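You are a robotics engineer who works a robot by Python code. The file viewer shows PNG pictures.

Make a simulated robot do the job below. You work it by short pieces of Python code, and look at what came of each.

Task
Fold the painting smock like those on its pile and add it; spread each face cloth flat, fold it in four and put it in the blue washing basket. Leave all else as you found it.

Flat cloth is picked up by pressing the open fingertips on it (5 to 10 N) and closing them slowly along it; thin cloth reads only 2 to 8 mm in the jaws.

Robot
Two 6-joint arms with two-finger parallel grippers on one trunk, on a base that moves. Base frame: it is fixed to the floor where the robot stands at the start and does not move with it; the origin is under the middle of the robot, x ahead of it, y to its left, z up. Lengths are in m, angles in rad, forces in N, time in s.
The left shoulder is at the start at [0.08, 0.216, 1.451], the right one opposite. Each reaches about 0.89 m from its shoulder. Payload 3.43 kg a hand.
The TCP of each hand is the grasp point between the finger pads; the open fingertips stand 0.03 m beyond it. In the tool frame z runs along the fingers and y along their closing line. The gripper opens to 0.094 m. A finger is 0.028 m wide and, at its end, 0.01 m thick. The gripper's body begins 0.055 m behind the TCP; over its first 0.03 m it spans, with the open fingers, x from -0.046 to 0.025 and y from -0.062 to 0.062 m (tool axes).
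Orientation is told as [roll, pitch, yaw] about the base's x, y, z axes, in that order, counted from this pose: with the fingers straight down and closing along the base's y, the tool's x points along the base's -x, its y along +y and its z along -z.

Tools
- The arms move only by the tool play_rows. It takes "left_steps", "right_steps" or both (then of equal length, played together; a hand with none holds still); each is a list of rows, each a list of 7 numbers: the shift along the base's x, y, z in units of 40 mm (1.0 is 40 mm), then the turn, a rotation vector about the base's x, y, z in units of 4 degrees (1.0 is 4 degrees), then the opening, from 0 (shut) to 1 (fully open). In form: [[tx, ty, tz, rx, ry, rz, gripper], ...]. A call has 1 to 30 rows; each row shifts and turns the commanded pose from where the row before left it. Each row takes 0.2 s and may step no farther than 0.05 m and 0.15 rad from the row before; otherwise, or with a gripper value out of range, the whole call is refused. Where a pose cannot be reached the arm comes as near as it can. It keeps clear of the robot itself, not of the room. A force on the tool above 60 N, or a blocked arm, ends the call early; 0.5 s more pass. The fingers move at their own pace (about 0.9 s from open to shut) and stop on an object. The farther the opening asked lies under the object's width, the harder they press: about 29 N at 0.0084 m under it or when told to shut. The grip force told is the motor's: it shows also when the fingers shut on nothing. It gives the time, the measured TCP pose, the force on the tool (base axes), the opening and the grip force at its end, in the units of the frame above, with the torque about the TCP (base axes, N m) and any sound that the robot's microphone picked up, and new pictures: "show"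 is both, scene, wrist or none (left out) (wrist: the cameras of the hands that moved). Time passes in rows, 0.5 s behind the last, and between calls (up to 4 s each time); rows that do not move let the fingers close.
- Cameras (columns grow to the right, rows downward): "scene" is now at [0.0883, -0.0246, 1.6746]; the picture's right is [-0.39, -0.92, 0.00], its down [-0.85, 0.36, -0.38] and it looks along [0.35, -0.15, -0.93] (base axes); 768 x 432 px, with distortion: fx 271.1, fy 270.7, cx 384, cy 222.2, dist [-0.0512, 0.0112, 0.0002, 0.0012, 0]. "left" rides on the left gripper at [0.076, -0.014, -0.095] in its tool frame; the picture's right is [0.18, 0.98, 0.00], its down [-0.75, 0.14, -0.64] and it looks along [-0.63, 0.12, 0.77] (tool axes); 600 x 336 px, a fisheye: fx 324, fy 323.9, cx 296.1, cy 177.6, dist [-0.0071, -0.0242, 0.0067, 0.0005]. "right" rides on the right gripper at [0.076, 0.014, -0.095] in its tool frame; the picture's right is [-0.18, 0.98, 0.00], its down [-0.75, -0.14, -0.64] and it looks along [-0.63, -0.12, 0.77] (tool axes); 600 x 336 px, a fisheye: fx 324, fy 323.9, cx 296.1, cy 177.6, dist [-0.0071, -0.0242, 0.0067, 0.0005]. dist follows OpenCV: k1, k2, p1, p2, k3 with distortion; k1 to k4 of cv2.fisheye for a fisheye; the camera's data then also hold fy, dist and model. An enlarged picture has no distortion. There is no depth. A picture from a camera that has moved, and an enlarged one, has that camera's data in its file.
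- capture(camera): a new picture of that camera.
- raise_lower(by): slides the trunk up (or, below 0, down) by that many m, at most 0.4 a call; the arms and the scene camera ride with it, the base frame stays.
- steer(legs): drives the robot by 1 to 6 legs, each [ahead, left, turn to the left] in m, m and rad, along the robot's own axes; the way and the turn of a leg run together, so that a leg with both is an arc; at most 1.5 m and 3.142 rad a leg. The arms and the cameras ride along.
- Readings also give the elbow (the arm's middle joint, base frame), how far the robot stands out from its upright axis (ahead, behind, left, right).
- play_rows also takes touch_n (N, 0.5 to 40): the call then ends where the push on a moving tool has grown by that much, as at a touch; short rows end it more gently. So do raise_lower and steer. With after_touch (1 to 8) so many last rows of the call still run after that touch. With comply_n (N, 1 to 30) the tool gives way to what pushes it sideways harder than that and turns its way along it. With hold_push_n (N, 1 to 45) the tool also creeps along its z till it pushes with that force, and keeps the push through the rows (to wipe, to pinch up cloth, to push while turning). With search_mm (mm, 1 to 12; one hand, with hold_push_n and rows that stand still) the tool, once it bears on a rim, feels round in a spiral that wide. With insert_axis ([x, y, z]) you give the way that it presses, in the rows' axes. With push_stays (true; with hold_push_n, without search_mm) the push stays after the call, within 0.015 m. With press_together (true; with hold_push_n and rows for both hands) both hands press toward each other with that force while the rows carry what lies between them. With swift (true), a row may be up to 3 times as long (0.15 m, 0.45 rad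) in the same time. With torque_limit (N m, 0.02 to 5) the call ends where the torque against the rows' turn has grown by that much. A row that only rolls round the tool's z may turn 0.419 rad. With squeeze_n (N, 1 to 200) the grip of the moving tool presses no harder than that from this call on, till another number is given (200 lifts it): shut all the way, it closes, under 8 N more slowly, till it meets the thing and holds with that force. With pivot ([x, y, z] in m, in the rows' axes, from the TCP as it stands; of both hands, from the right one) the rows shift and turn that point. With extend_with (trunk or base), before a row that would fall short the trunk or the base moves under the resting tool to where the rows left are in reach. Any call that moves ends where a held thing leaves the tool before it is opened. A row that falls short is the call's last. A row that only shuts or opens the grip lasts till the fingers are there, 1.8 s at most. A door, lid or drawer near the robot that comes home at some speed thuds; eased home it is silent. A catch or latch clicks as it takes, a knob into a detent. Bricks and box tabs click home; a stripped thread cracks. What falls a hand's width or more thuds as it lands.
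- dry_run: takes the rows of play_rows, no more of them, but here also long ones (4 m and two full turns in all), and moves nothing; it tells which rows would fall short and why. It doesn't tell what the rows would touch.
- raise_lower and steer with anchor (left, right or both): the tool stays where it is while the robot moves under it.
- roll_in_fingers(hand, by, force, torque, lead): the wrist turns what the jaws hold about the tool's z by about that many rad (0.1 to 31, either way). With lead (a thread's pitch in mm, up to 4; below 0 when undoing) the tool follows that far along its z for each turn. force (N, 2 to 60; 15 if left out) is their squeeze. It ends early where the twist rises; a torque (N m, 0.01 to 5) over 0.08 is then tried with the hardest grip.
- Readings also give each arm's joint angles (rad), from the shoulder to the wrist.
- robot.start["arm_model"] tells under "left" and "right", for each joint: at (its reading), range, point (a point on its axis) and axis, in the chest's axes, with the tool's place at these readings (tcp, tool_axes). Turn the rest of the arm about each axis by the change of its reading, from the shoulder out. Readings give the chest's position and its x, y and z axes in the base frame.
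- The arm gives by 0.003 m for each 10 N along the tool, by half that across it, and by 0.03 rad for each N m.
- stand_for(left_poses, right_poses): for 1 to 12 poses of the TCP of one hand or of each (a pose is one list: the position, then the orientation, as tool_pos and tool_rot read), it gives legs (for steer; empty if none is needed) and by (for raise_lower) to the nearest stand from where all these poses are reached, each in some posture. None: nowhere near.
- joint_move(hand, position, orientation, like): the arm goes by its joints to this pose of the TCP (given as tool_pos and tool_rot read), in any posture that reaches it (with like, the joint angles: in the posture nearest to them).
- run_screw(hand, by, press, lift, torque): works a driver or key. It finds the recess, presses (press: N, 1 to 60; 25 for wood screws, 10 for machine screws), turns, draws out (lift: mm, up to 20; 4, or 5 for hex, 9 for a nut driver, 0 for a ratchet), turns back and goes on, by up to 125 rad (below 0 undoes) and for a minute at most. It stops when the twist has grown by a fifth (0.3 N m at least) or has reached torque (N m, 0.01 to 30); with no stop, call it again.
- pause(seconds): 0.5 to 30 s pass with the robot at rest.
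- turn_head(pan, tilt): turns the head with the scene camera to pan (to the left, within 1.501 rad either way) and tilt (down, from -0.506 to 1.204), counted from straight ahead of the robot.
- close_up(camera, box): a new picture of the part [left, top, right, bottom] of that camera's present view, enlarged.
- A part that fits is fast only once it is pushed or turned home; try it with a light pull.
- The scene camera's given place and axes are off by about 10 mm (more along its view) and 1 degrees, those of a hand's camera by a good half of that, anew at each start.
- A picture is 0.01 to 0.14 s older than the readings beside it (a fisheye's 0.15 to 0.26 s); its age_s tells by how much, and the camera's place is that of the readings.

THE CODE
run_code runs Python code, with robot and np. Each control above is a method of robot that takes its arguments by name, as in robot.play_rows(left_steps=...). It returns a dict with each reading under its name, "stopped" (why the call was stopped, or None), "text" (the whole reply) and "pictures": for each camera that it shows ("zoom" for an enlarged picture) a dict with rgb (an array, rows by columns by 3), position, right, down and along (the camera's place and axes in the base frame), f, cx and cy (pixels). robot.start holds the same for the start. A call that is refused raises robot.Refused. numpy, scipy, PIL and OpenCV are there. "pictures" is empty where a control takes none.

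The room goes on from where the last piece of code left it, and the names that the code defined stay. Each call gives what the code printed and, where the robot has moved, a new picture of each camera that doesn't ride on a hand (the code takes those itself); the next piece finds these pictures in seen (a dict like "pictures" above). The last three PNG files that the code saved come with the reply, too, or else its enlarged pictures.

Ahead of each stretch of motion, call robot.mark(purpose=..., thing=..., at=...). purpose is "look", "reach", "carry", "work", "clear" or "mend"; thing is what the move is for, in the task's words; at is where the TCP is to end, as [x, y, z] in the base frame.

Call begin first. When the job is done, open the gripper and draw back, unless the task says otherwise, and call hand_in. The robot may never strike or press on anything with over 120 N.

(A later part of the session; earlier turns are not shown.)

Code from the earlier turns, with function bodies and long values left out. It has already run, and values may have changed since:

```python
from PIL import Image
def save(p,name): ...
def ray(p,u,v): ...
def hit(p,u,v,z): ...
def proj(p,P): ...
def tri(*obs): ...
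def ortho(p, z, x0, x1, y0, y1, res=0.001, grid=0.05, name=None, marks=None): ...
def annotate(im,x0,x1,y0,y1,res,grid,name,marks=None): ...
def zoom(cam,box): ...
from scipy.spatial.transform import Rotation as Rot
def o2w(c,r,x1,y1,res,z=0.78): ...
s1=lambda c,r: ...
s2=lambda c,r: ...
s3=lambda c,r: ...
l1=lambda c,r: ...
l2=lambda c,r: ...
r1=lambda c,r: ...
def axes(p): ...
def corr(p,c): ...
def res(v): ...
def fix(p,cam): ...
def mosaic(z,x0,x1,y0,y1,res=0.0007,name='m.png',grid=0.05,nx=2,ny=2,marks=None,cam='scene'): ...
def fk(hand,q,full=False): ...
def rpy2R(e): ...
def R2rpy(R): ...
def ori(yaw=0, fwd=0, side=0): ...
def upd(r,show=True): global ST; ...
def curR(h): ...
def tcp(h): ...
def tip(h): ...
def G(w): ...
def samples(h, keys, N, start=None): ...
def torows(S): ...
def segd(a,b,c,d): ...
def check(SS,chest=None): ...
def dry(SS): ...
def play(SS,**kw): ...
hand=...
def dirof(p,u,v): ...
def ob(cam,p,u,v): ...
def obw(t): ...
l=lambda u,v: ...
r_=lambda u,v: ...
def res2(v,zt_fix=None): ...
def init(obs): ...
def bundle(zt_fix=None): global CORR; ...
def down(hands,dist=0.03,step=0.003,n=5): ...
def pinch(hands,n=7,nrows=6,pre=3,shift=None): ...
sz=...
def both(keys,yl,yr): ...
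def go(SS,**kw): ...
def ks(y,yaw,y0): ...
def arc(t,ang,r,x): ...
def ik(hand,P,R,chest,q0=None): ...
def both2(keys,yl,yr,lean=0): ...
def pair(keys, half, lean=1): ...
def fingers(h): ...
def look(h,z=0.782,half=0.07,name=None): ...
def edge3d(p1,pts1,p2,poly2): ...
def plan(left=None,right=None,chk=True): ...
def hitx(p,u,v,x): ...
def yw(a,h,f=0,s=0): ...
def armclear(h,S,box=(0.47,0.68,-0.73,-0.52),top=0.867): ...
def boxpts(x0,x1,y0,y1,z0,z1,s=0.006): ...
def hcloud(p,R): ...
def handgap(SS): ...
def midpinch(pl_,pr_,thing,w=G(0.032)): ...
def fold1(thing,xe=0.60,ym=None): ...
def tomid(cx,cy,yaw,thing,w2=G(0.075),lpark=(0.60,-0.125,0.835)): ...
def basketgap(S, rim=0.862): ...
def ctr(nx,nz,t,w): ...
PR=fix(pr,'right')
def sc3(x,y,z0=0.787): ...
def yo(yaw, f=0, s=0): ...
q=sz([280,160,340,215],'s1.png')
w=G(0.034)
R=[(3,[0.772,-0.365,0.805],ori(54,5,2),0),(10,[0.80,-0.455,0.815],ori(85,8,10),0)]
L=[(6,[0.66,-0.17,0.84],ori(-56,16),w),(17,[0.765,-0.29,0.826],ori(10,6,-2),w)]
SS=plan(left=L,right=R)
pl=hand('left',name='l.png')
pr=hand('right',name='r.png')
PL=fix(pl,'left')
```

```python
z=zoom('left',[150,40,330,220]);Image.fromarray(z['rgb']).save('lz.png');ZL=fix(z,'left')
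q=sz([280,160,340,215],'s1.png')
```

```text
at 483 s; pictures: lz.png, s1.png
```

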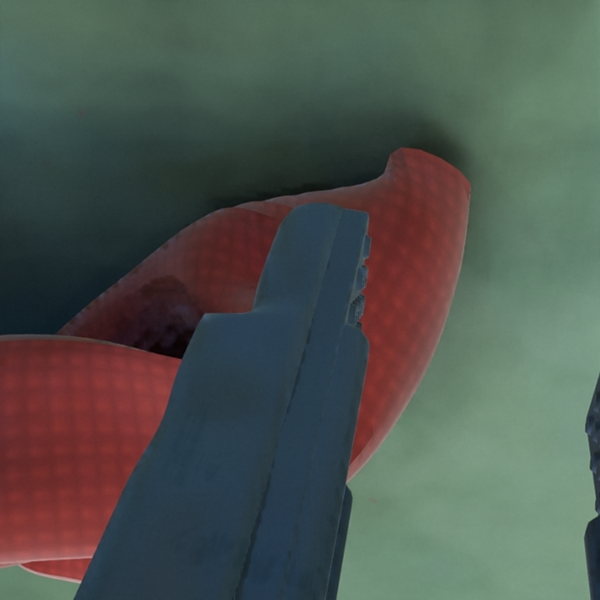

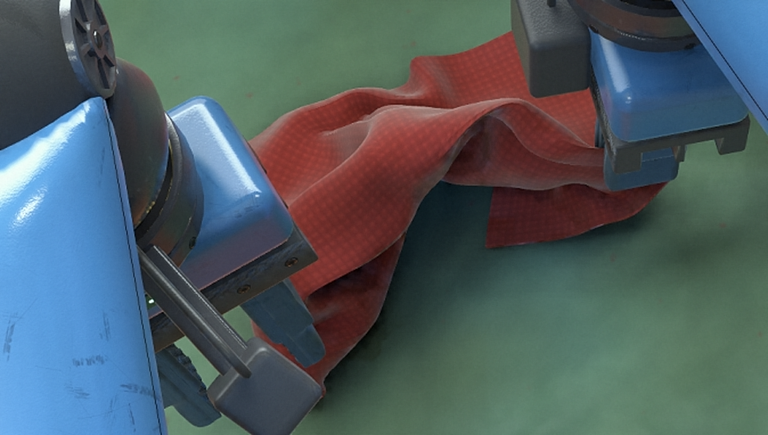

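```python
w=G(0.036)
L=[(2,[0.778,-0.303,0.812],ori(5,3,-2),w),(5,[0.782,-0.3045,0.786],ori(3,0,-2),w)]
SS=plan(left=L);handgap(SS)
robot.mark(purpose='mend',thing='red face cloth',at=[0.782,-0.3035,0.813])
go(SS)
pl=hand('left',name='l0.png')
r=pinch(['left'],n=7,nrows=5,pre=2)
pl=hand('left',name='l.png')
q=sz([280,160,340,215],'s1.png')
```

```text
left max step 0.013 m 0.056 rad unreached [] camlow 0.886 q [-0.24  0.37  0.    1.45  0.03 -1.82  0.31]
right max step 0.000 m 0.000 rad unreached [] camlow 0.896 q [-0.25  0.34  0.    1.56  0.13 -1.73 -1.2 ]
arm axes gap min 0.168 at 4
hand gap min 0.054 at 2
every row is in reach
t 484.2 stopped: None
  left tip [ 0.7819 -0.3049  0.7857] rpy [-1.9  0.2  3.2] F [1.3, 0.5, 1.9] w 0.0364 gf 0.1
  right tip [ 0.8002 -0.4547  0.8129] rpy [ -7.1 -10.3  85.6] F [1.2, 1.7, 1.1] w 0.0026 gf 26.4
t 491.8 stopped: None
  left tip [ 0.7819 -0.3053  0.7813] rpy [-2.  -0.1  3. ] F [0.3, -1.7, 7.2] w 0.0073 gf 3.1
  right tip [ 0.7997 -0.4549  0.8133] rpy [ -7.1 -10.3  85.6] F [1.1, 1.7, 1.2] w 0.0026 gf 26.7
at 492 s; pictures: scene, l0.png, l.png, s1.png
```

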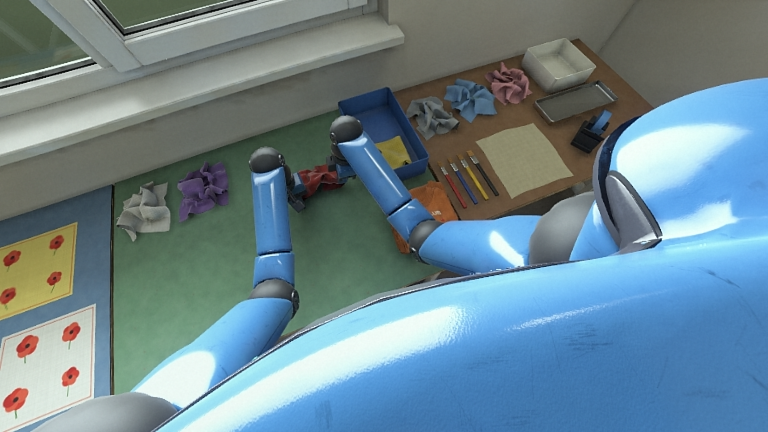

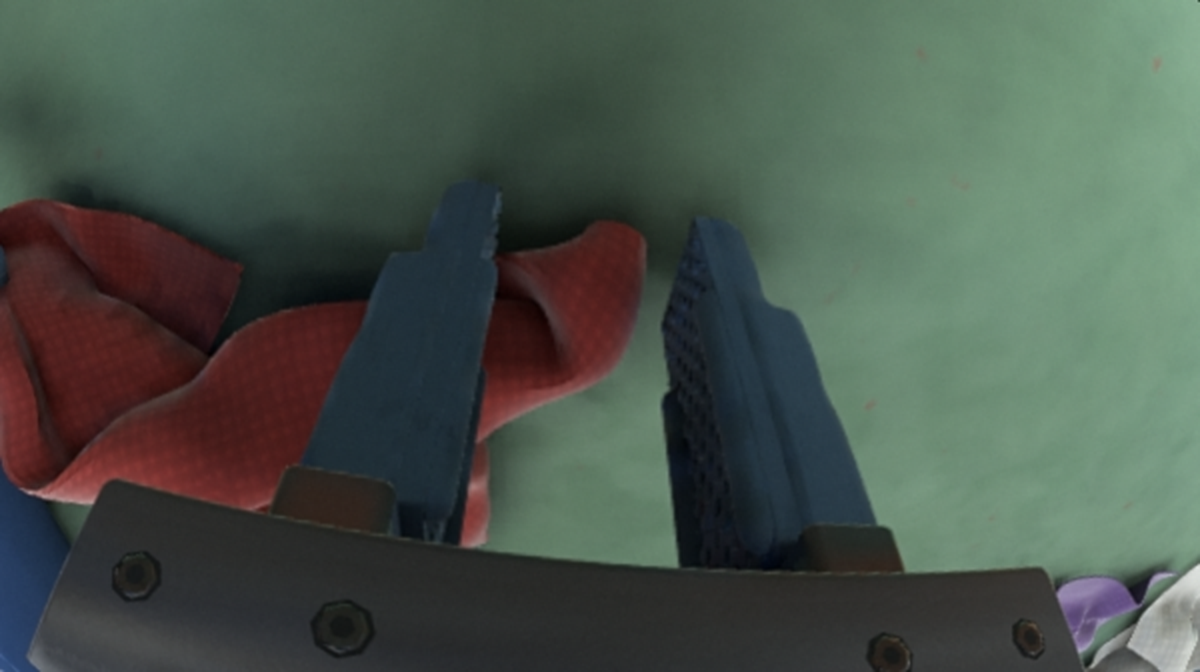

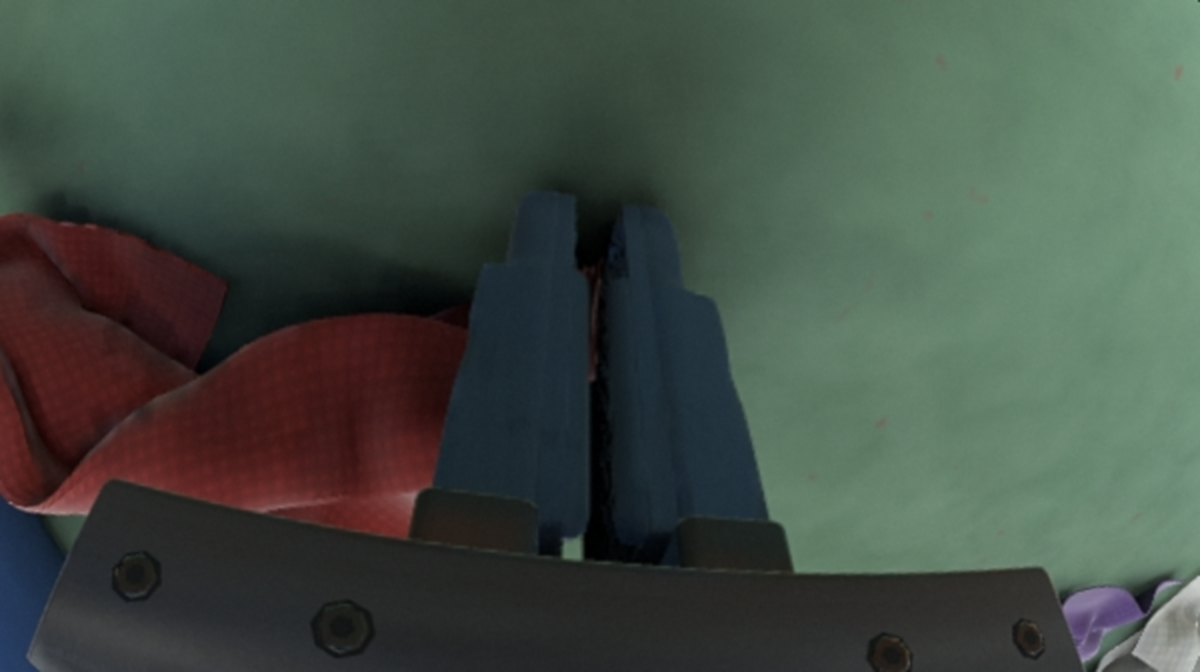

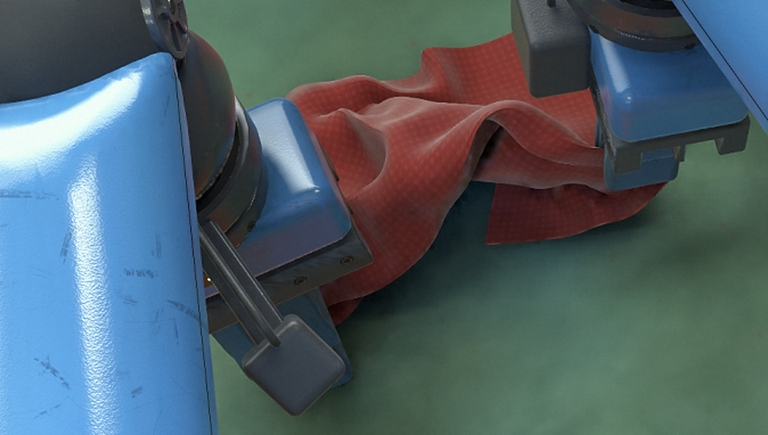

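```python
L=[(3,[0.783,-0.300,0.81],ori(-8,6),0),(9,[0.788,-0.262,0.885],ori(-52,20),0),(15,[0.79,-0.228,0.945],ori(-90,32),0)]
R=[(3,[0.80,-0.455,0.83],ori(86,12,8),0),(9,[0.795,-0.45,0.893],ori(89,23,3),0),(15,[0.79,-0.443,0.945],ori(90,32),0)]
SS=plan(left=L,right=R);handgap(SS)
robot.mark(purpose='mend',thing='red face cloth',at=[0.774,-0.228,0.97])
go(SS)
pl=hand('left',name='l.png');pr=hand('right',name='r.png')
q=sz([230,130,370,230],'s1.png')
```

```text
left max step 0.013 m 0.131 rad unreached [] camlow 0.881 q [-0.14  0.18  0.    2.15 -0.07 -1.78 -1.47]
right max step 0.010 m 0.034 rad unreached [] camlow 0.897 q [-0.44  0.26  0.    2.04 -0.23 -1.78 -1.24]
arm axes gap min 0.167 at 2
hand gap min 0.050 at 6
every row is in reach
t 495.7 stopped: None
  left tip [ 0.7893 -0.2281  0.9419] rpy [ 31.8   0.1 -90. ] F [0.6, -2.1, 0.7] w 0.0036 gf 27.7
  right tip [ 0.7905 -0.4427  0.9446] rpy [-32.1  -0.1  90. ] F [2.3, 4.0, 1.1] w 0.0026 gf 26.6
at 496 s; pictures: scene, l.png, r.png, s1.png
```

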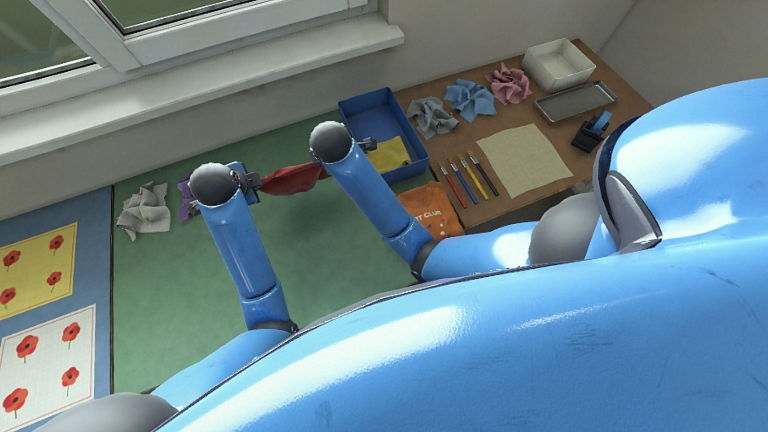

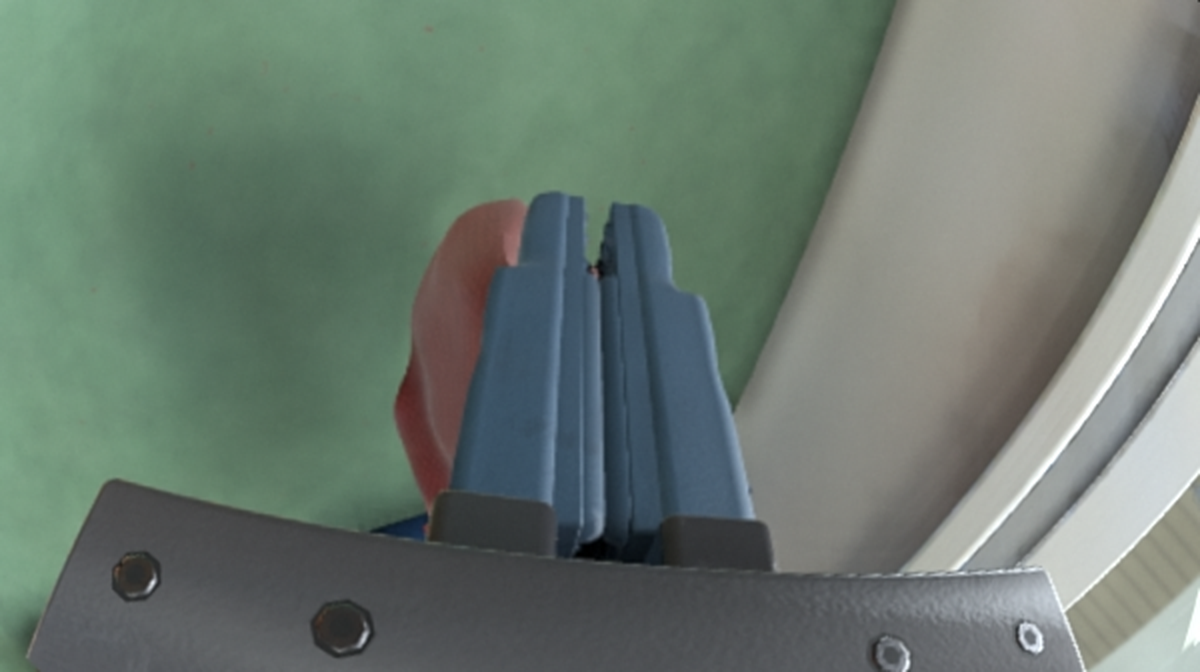

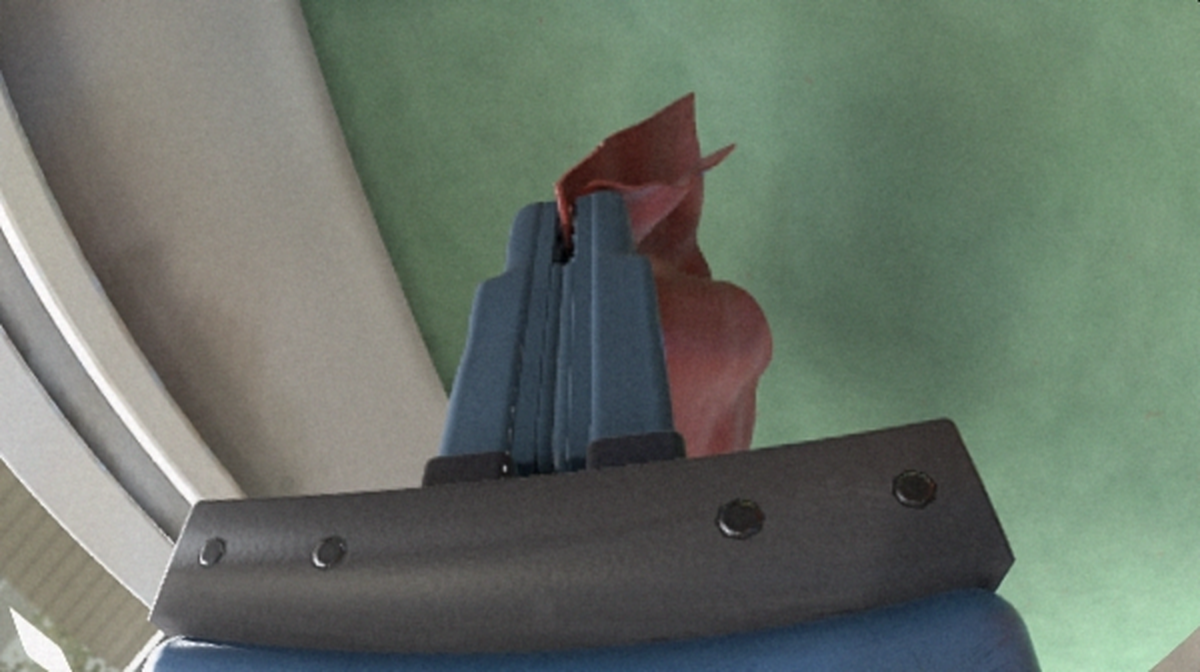

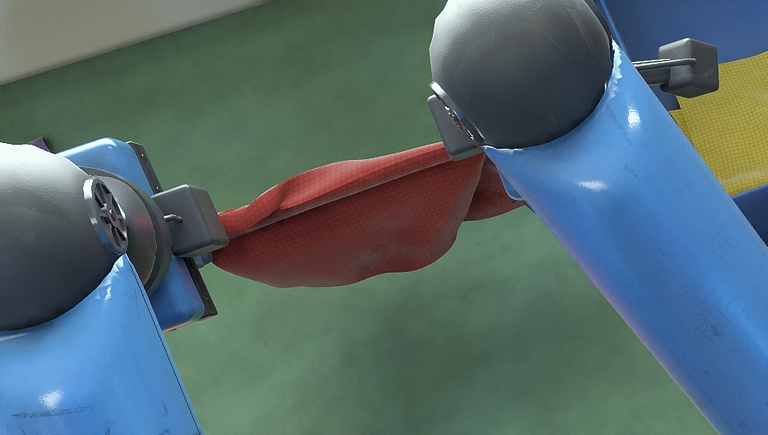

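```python
q=sz([255,150,330,200],'s1.png')
z=zoom('left',[170,70,340,290]);Image.fromarray(z['rgb']).save('lz.png')
z=zoom('right',[250,30,410,240]);Image.fromarray(z['rgb']).save('rz.png')
```

```text
at 496 s; pictures: s1.png, lz.png, rz.png
```

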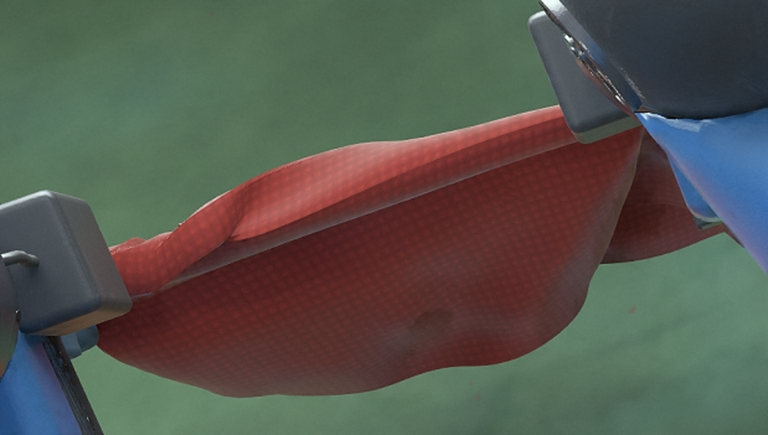

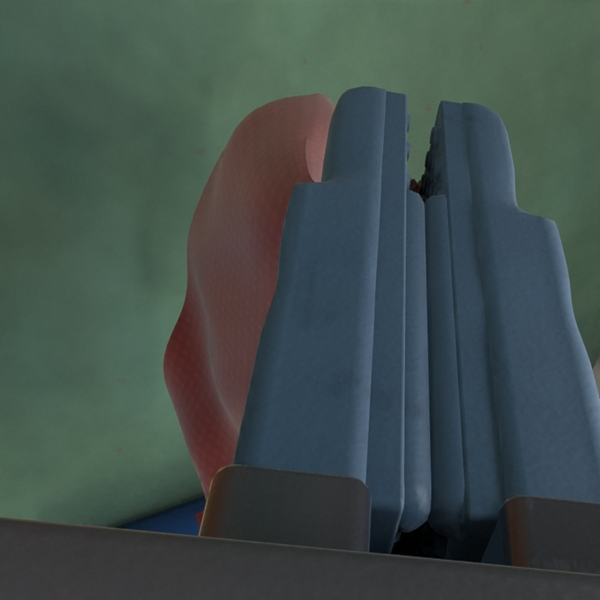

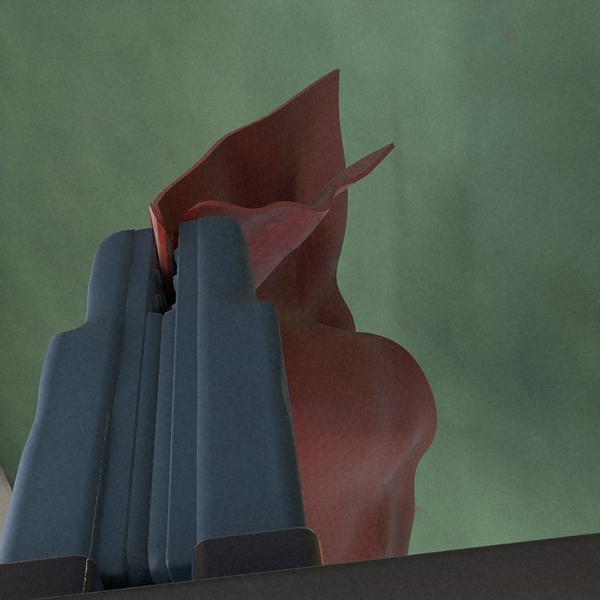

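```python
w=G(0.04)
R=[(8,[0.835,-0.37,1.06],ori(90,44),0),(11,[0.84,-0.36,1.085],ori(90,46),0),(16,[0.84,-0.36,1.085],ori(90,46),0)]
L=[(8,[0.83,-0.225,0.985],ori(-90,36),0),(11,[0.825,-0.215,0.975],ori(-90,36),w),(16,[0.73,-0.17,0.93],ori(-80,32),w)]
SS=plan(left=L,right=R);handgap(SS)
robot.mark(purpose='mend',thing='red face cloth',at=[0.818,-0.36,1.106])
go(SS)
pl=hand('left',name='l.png');pr=hand('right',name='r.png')
q=sz([230,100,370,220],'s1.png')
```

```text
left max step 0.032 m 0.056 rad unreached [] camlow 1.004 q [ 0.03 -0.    0.    2.33  0.02 -1.77 -1.42]
right max step 0.024 m 0.036 rad unreached [] camlow 1.025 q [-0.61  0.55  0.    1.97 -0.44 -1.79 -1.22]
arm axes gap min 0.146 at 9
hand gap min 0.023 at 9
every row is in reach
t 500.2 stopped: None
  left tip [ 0.7304 -0.1698  0.9291] rpy [ 31.9  -5.2 -81.2] F [0.3, -0.6, 2.0] w 0.04 gf 0.1
  right tip [ 0.8403 -0.3609  1.0851] rpy [-45.8   0.   90.1] F [2.4, 1.2, 1.2] w 0.0026 gf 27.1
at 503 s; pictures: scene, l.png, r.png, s1.png
```

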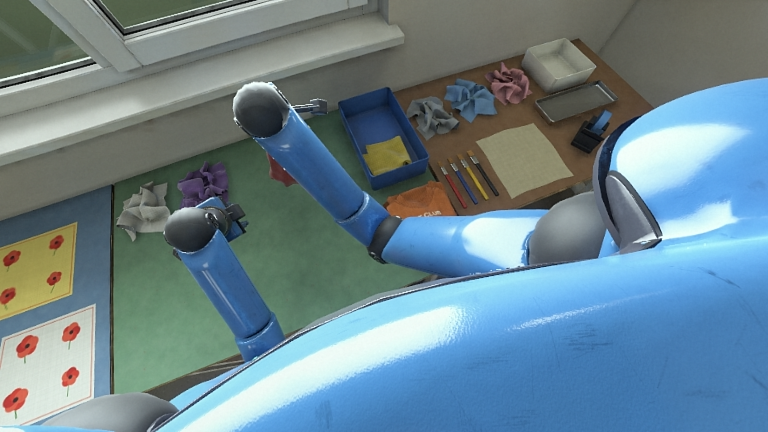

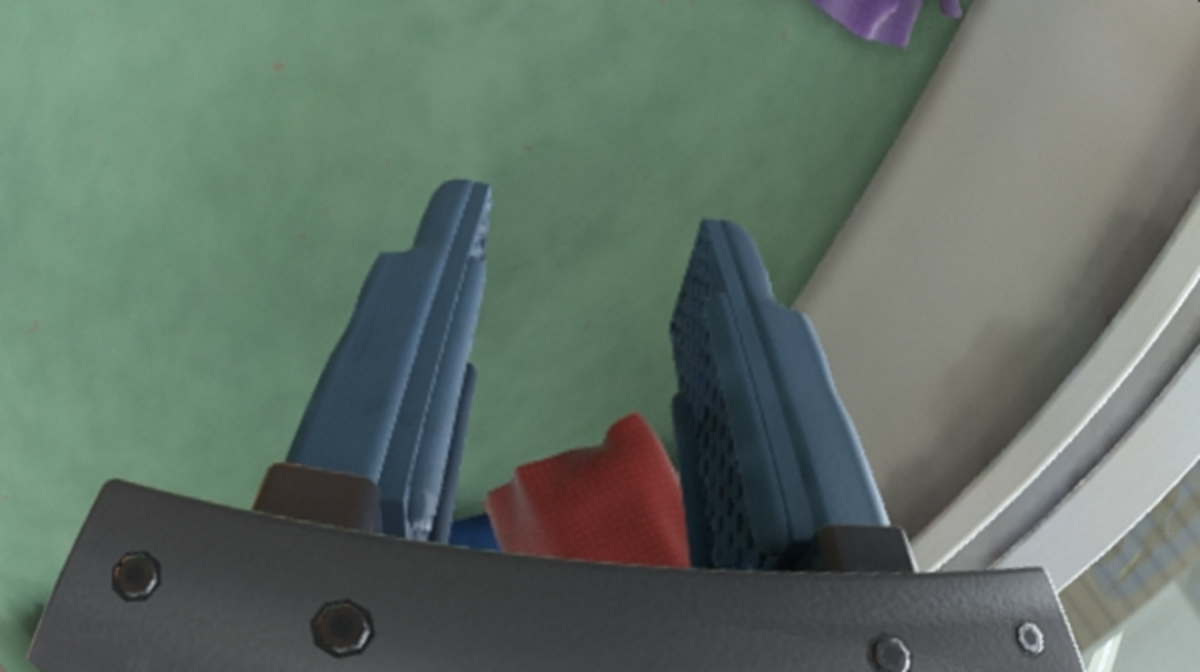

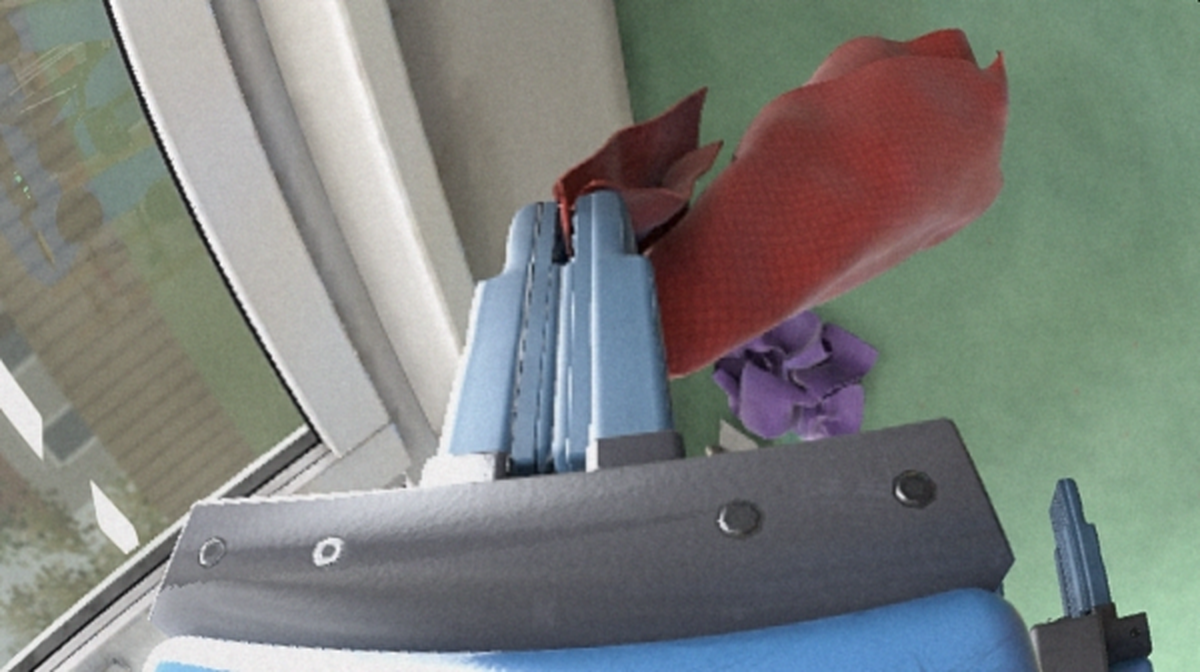

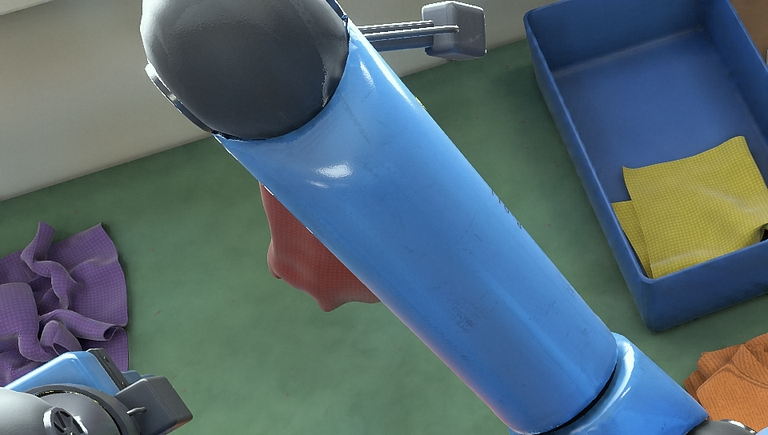

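```python
z=zoom('right',[270,0,520,200]);Image.fromarray(z['rgb']).save('rz.png');ZR=fix(z,'right')
z=zoom('left',[220,180,370,300]);Image.fromarray(z['rgb']).save('lz.png');ZL=fix(z,'left')
q=sz([260,140,310,195],'s1.png')
```

```text
at 504 s; pictures: rz.png, lz.png, s1.png
```

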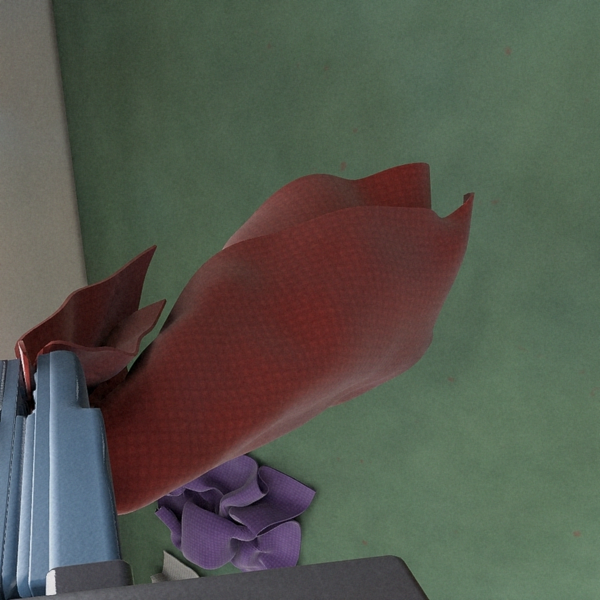

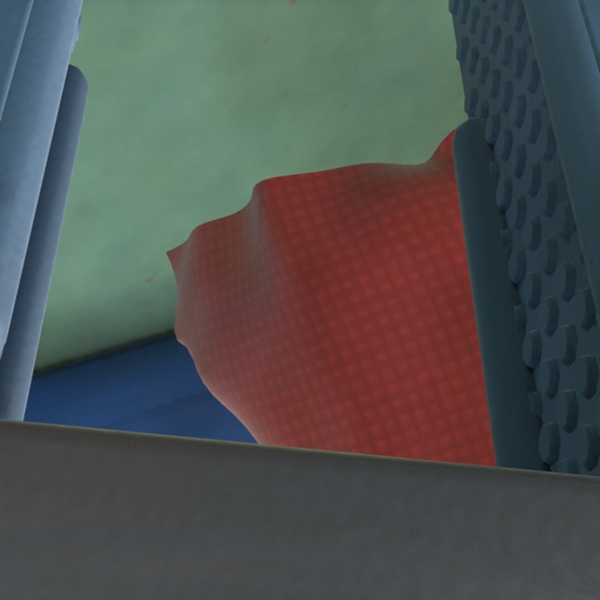

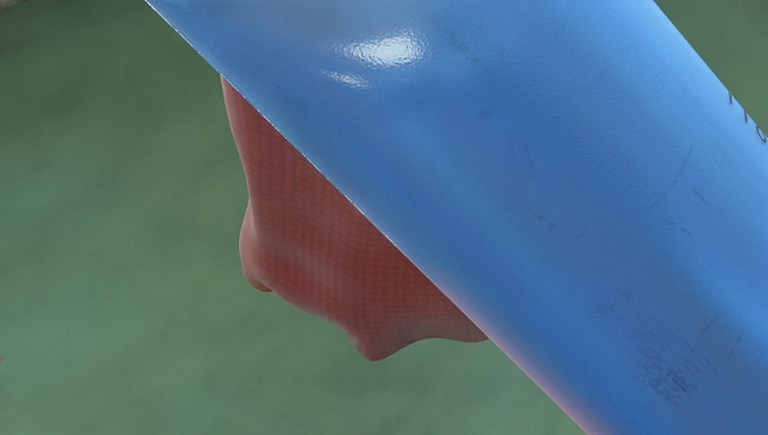

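```python
print('B1',tri((ZR,472,193),(ZL,168,252)))
w=G(0.03)
R=[(14,[0.86,-0.325,1.085],ori(-8,44),0)]
L=[(14,[0.72,-0.235,0.875],ori(-22,30,-10),w)]
SS=plan(left=L,right=R);handgap(SS)
robot.mark(purpose='mend',thing='red face cloth',at=[0.705,-0.23,0.90])
go(SS)
pl=hand('left',name='l.png');pr=hand('right',name='r.png')
q=sz([230,100,370,220],'s1.png')
```

```text
B1 (array([ 0.8087, -0.3485,  0.8604]), [0.0001, 0.0001])
left max step 0.007 m 0.089 rad unreached [] camlow 0.917 q [-0.06 -0.1   0.    2.23  0.14 -1.6  -0.29]
right max step 0.003 m 0.142 rad unreached [] camlow 1.097 q [-0.64  0.64  0.    1.81 -0.44 -1.77  0.54]
arm axes gap min 0.206 at 18
hand gap min 0.066 at 16
every row is in reach
t 508.0 stopped: None
  left tip [ 0.7196 -0.2347  0.8754] rpy [  1.8 -31.6 -22.6] F [0.7, -2.1, 0.9] w 0.0312 gf 0.1
  right tip [ 0.86   -0.3244  1.0847] rpy [  7.2 -43.2 -10.8] F [1.8, 1.9, 2.8] w 0.0026 gf 26.6
at 509 s; pictures: scene, l.png, r.png, s1.png
```

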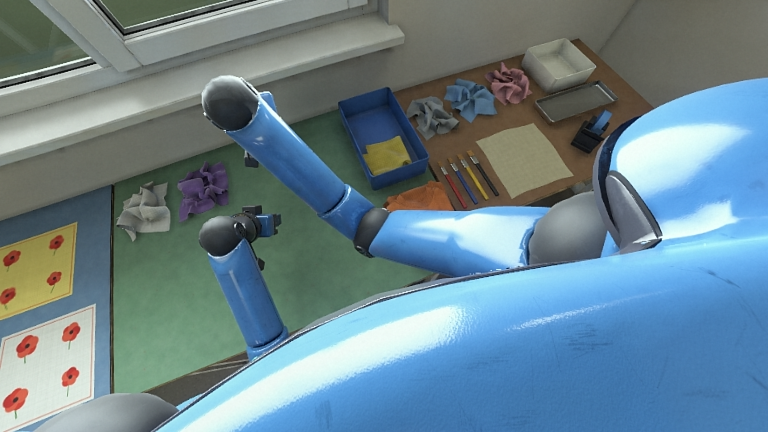

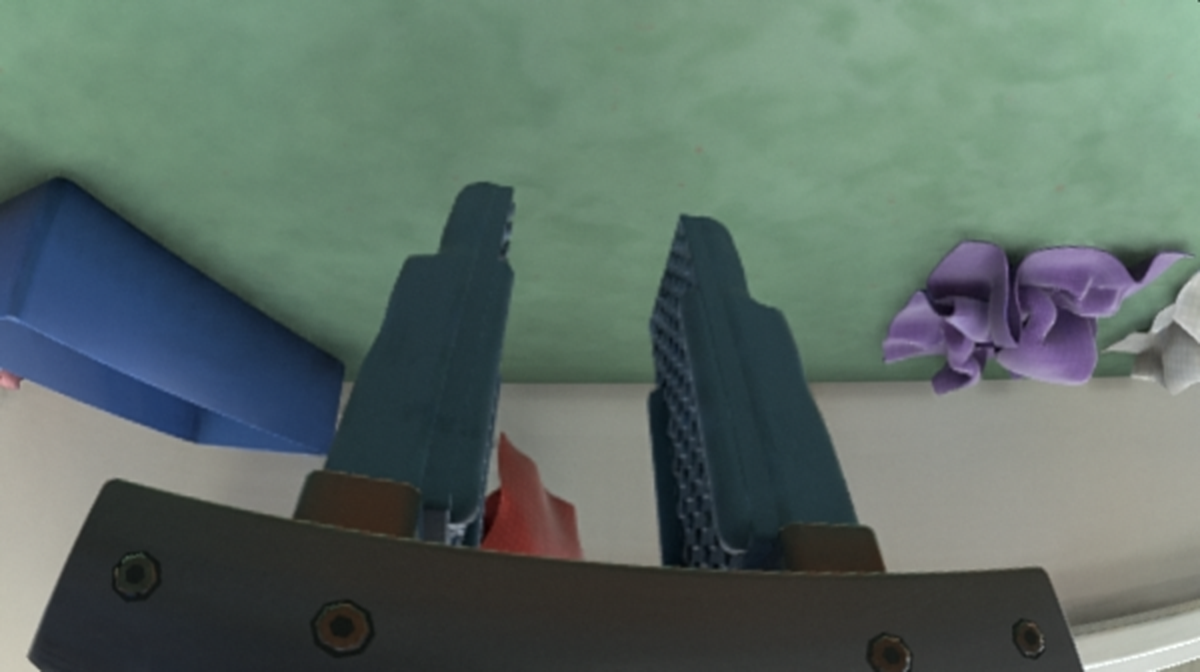

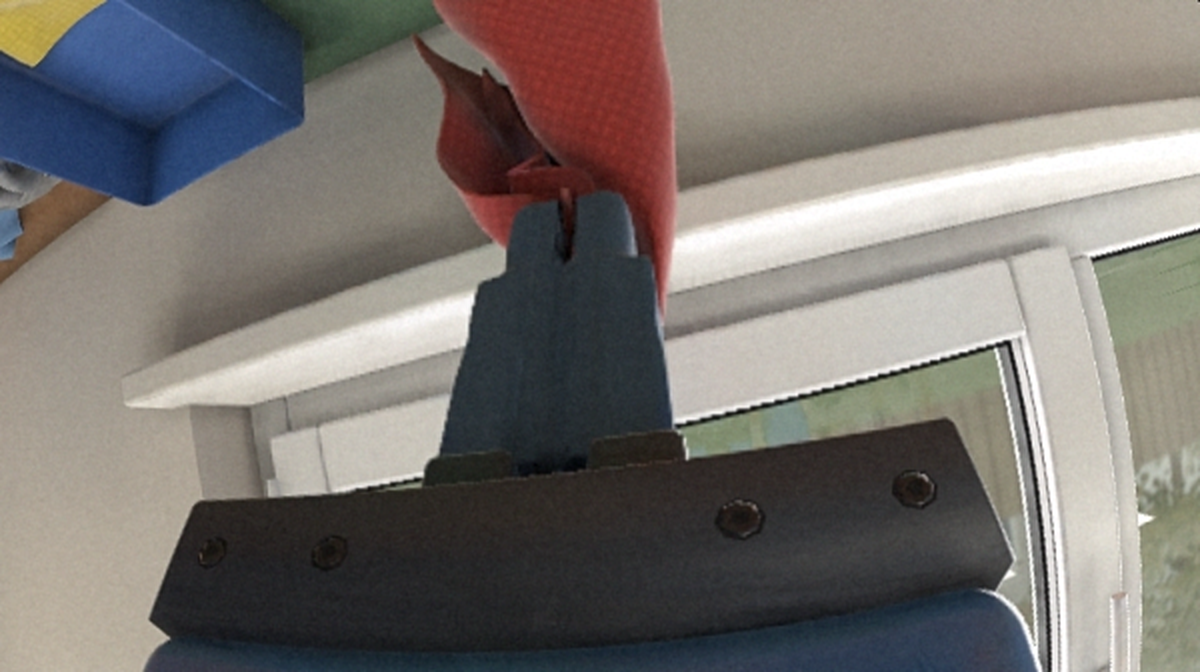

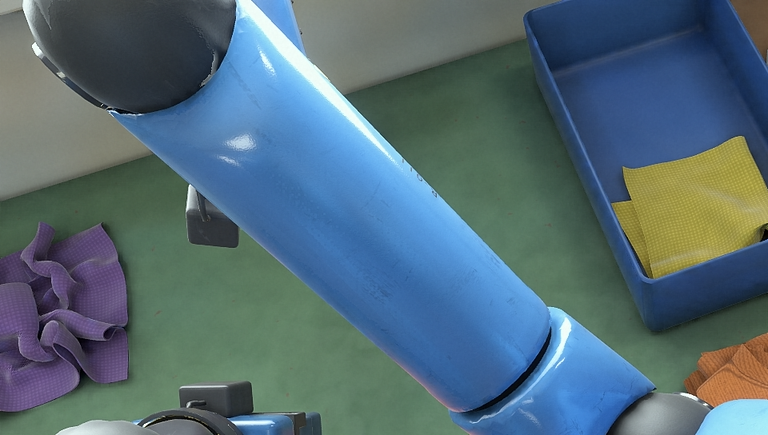

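```python
z=zoom('left',[220,200,320,290]);Image.fromarray(z['rgb']).save('lz.png');ZL1=fix(z,'left');PL1=fix(pl,'left')
for x in (0.82,0.84,0.86,0.88,0.90): print(hitx(PL1,502/2,433/2,x),hitx(PL1,575/2,505/2,x))
print(PL1['position'])
PR=fix(pr,'right')
for zz_ in (0.95,0.9,0.86): print(hit(PR,440/2,2,zz_).round(3),hit(PR,660/2,2,zz_).round(3))
```

```text
[ 0.82   -0.2895  0.8902] [ 0.82   -0.2606  0.9149]
[ 0.84   -0.2974  0.886 ] [ 0.84   -0.2658  0.913 ]
[ 0.86   -0.3053  0.8817] [ 0.86  -0.271  0.911]
[ 0.88   -0.3133  0.8775] [ 0.88   -0.2763  0.9091]
[ 0.9    -0.3212  0.8733] [ 0.9    -0.2815  0.9072]
[ 0.60601543 -0.2046221   0.93542433]
[ 0.916 -0.368  0.95 ] [ 0.965 -0.284  0.95 ]
[ 0.971 -0.388  0.9  ] [ 1.034 -0.28   0.9  ]
[ 1.016 -0.403  0.86 ] [ 1.089 -0.276  0.86 ]
at 509 s; pictures: lz.png
```

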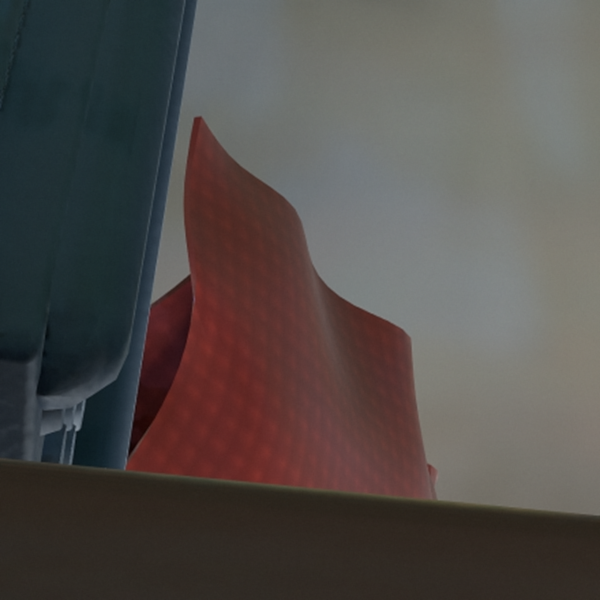

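```python
def az(yaw,tilt,roll=0):
    # yaw-0 grip (closing sideways), fingers leaning by tilt toward the azimuth yaw
    return Rot.from_euler('z',yaw,degrees=True).as_matrix()@ori(0,tilt)@Rot.from_euler('z',roll,degrees=True).as_matrix()
L=[(7,[0.795,-0.285,0.902],az(-15,58),w)]
SS=plan(left=L);handgap(SS)
robot.mark(purpose='mend',thing='red face cloth',at=[0.77,-0.278,0.918])
go(SS)
pl=hand('left',name='l.png');PL2=fix(pl,'left')
z=zoom('left',[200,80,400,280]);Image.fromarray(z['rgb']).save('lz.png');ZL2=fix(z,'left')
```

```text
left max step 0.018 m 0.101 rad unreached [] camlow 0.879 q [-0.18 -0.14  0.    2.11  0.08 -0.96 -0.09]
right max step 0.000 m 0.000 rad unreached [] camlow 1.098 q [-0.64  0.65  0.    1.8  -0.44 -1.77  0.54]
arm axes gap min 0.198 at 7
hand gap min 0.064 at 5
every row is in reach
t 510.3 stopped: None
  left tip [ 0.7958 -0.2853  0.9017] rpy [  0.5 -57.9 -15.3] F [-0.9, -0.7, 0.9] w 0.0312 gf 0.0
  right tip [ 0.86   -0.3245  1.0849] rpy [  7.2 -43.3 -10.6] F [1.9, 1.9, 2.7] w 0.0026 gf 27.3
at 510 s; pictures: scene, l.png, lz.png
```

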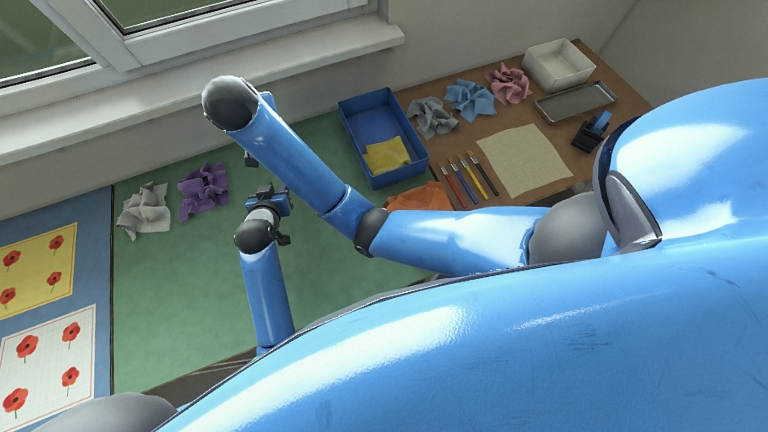

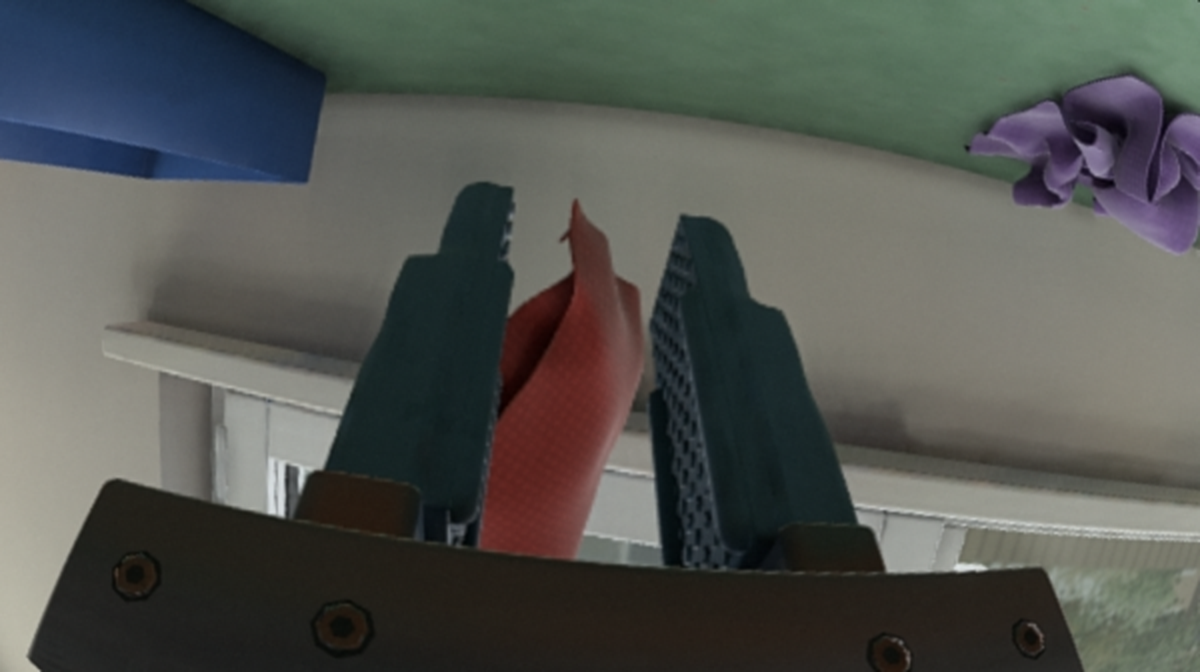

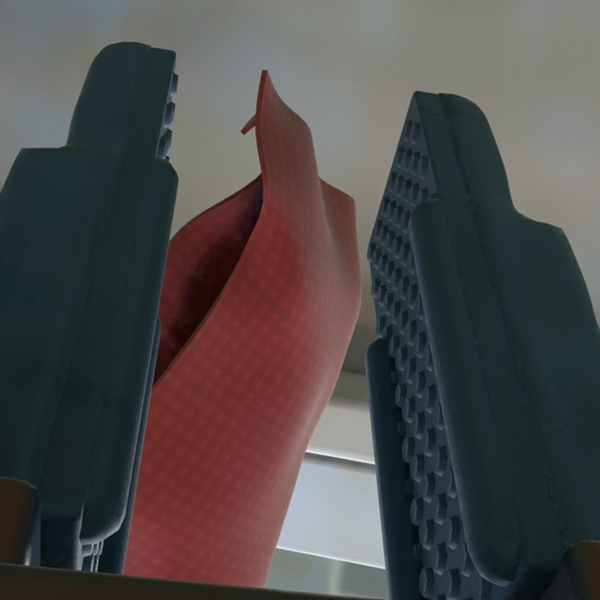

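```python
print('B1',tri((ZL1,198,117),(ZL2,264,70)),'kink',tri((ZL1,298,210),(ZL2,308,127)),'far',tri((ZL1,408,335),(ZL2,354,198)))
print(ZL1['position'],ZL2['position'])
```

```text
B1 (array([ 0.8455, -0.2999,  0.8841]), [0.0002, 0.0002]) kink (array([ 0.8752, -0.2938,  0.8922]), [0.0001, 0.0001]) far (array([ 0.908 , -0.2836,  0.9072]), [0.0001, 0.0001])
[ 0.60601554 -0.2046221   0.93542433] [ 0.66577298 -0.26330578  0.90384809]
at 510 s; pictures: none, as the robot has not moved
```

```python
for x in (0.85,0.86,0.87,0.88,0.89,0.90,0.92):
    p=hitx(ZL2,243,132,x);print(p,proj(ZL1,[p])[0].round(0))
edge3d(ZL1,[(186,200),(193,290),(175,380)],ZL2,np.array([(264,70),(257,130),(263,205),(245,255),(200,330),(155,385)],float))
```

```text
[ 0.85   -0.3033  0.8963] [178. 207.]
[ 0.86   -0.3055  0.8959] [189. 215.]
[ 0.87   -0.3076  0.8955] [200. 223.]
[ 0.88   -0.3098  0.8951] [209. 230.]
[ 0.89   -0.312   0.8947] [218. 237.]
[ 0.9    -0.3142  0.8943] [226. 244.]
[ 0.92   -0.3185  0.8935] [242. 255.]
(186, 200) (array([ 0.8399, -0.2982,  0.897 ]), [0.0, 0.0])
(193, 290) (array([ 0.8382, -0.2951,  0.9091]), [0.0, 0.0])
(175, 380) (array([ 0.8419, -0.2978,  0.9205]), [0.0, 0.0])
at 510 s; pictures: none, as the robot has not moved
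```

```python
w=G(0.026)
L=[(3,[0.828,-0.296,0.908],az(-6,63),w),(6,[0.859,-0.2972,0.899],az(-2,65),w)]
SS=plan(left=L);handgap(SS)
robot.mark(purpose='mend',thing='red face cloth',at=[0.832,-0.296,0.912])
go(SS)
pl=hand('left',name='l.png')
z=zoom('left',[200,40,400,240]);Image.fromarray(z['rgb']).save('lz.png');ZL3=fix(z,'left')
```

```text
left max step 0.014 m 0.078 rad unreached [] camlow 0.858 q [-0.32 -0.    0.    1.87 -0.37 -0.79  0.39]
right max step 0.000 m 0.000 rad unreached [] camlow 1.098 q [-0.64  0.65  0.    1.8  -0.44 -1.77  0.54]
arm axes gap min 0.175 at 3
hand gap min 0.054 at 3
every row is in reach
t 511.9 stopped: None
  left tip [ 0.8591 -0.2972  0.8995] rpy [ -0.5 -65.2  -1.8] F [-0.8, -1.3, 1.3] w 0.026 gf 0.0
  right tip [ 0.8601 -0.3246  1.0849] rpy [  7.2 -43.3 -10.6] F [1.9, 2.0, 2.8] w 0.0026 gf 26.6
at 513 s; pictures: scene, l.png, lz.png
```

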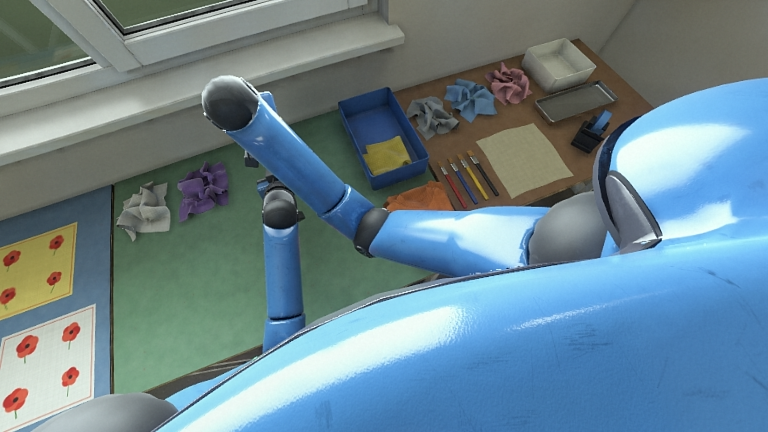

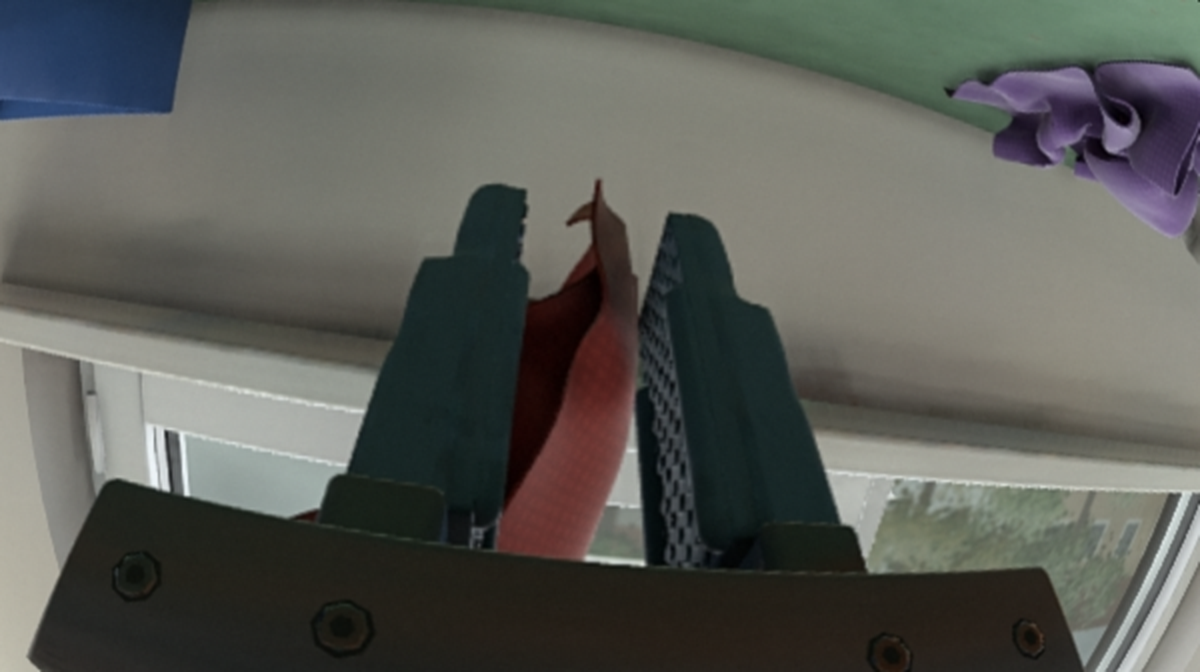

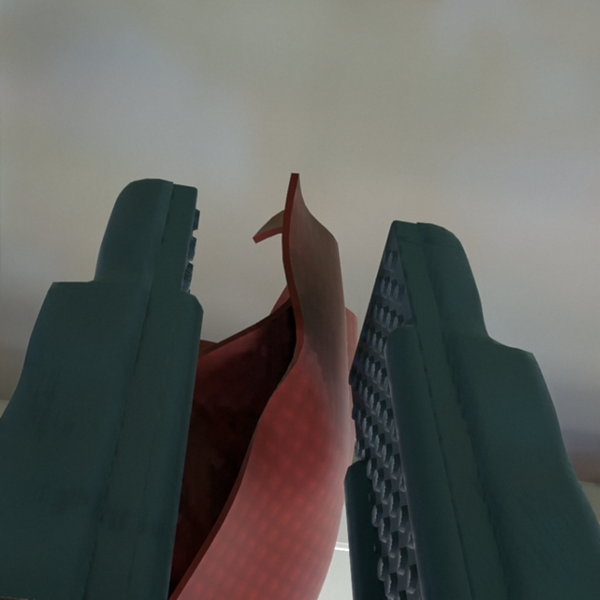

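```python
print('B1',tri((ZL2,264,70),(ZL3,295,173)),'B2',tri((ZL2,243,132),(ZL3,254,240)))
for p in [tri((ZL2,264,70),(ZL3,295,173))[0],tri((ZL2,243,132),(ZL3,254,240))[0]]: print((curR('left').T@(p-tip('left'))).round(4))
edge3d(ZL2,[(255,180),(215,207)],ZL3,np.array([(288,300),(250,325),(205,350)],float))
```

```text
B1 (array([ 0.8424, -0.2989,  0.8835]), [0.0008, 0.0008]) B2 (array([ 0.8532, -0.3031,  0.8943]), [0.0021, 0.0021])
[ 0.0215 -0.0023 -0.0084]
[ 0.0071 -0.0061 -0.003 ]
(255, 180) (array([ 0.8597, -0.3014,  0.9058]), [0.0, 0.0])
(215, 207) (array([ 0.8582, -0.308 ,  0.9114]), [0.0017, 0.0017])
at 513 s; pictures: none, as the robot has not moved
```

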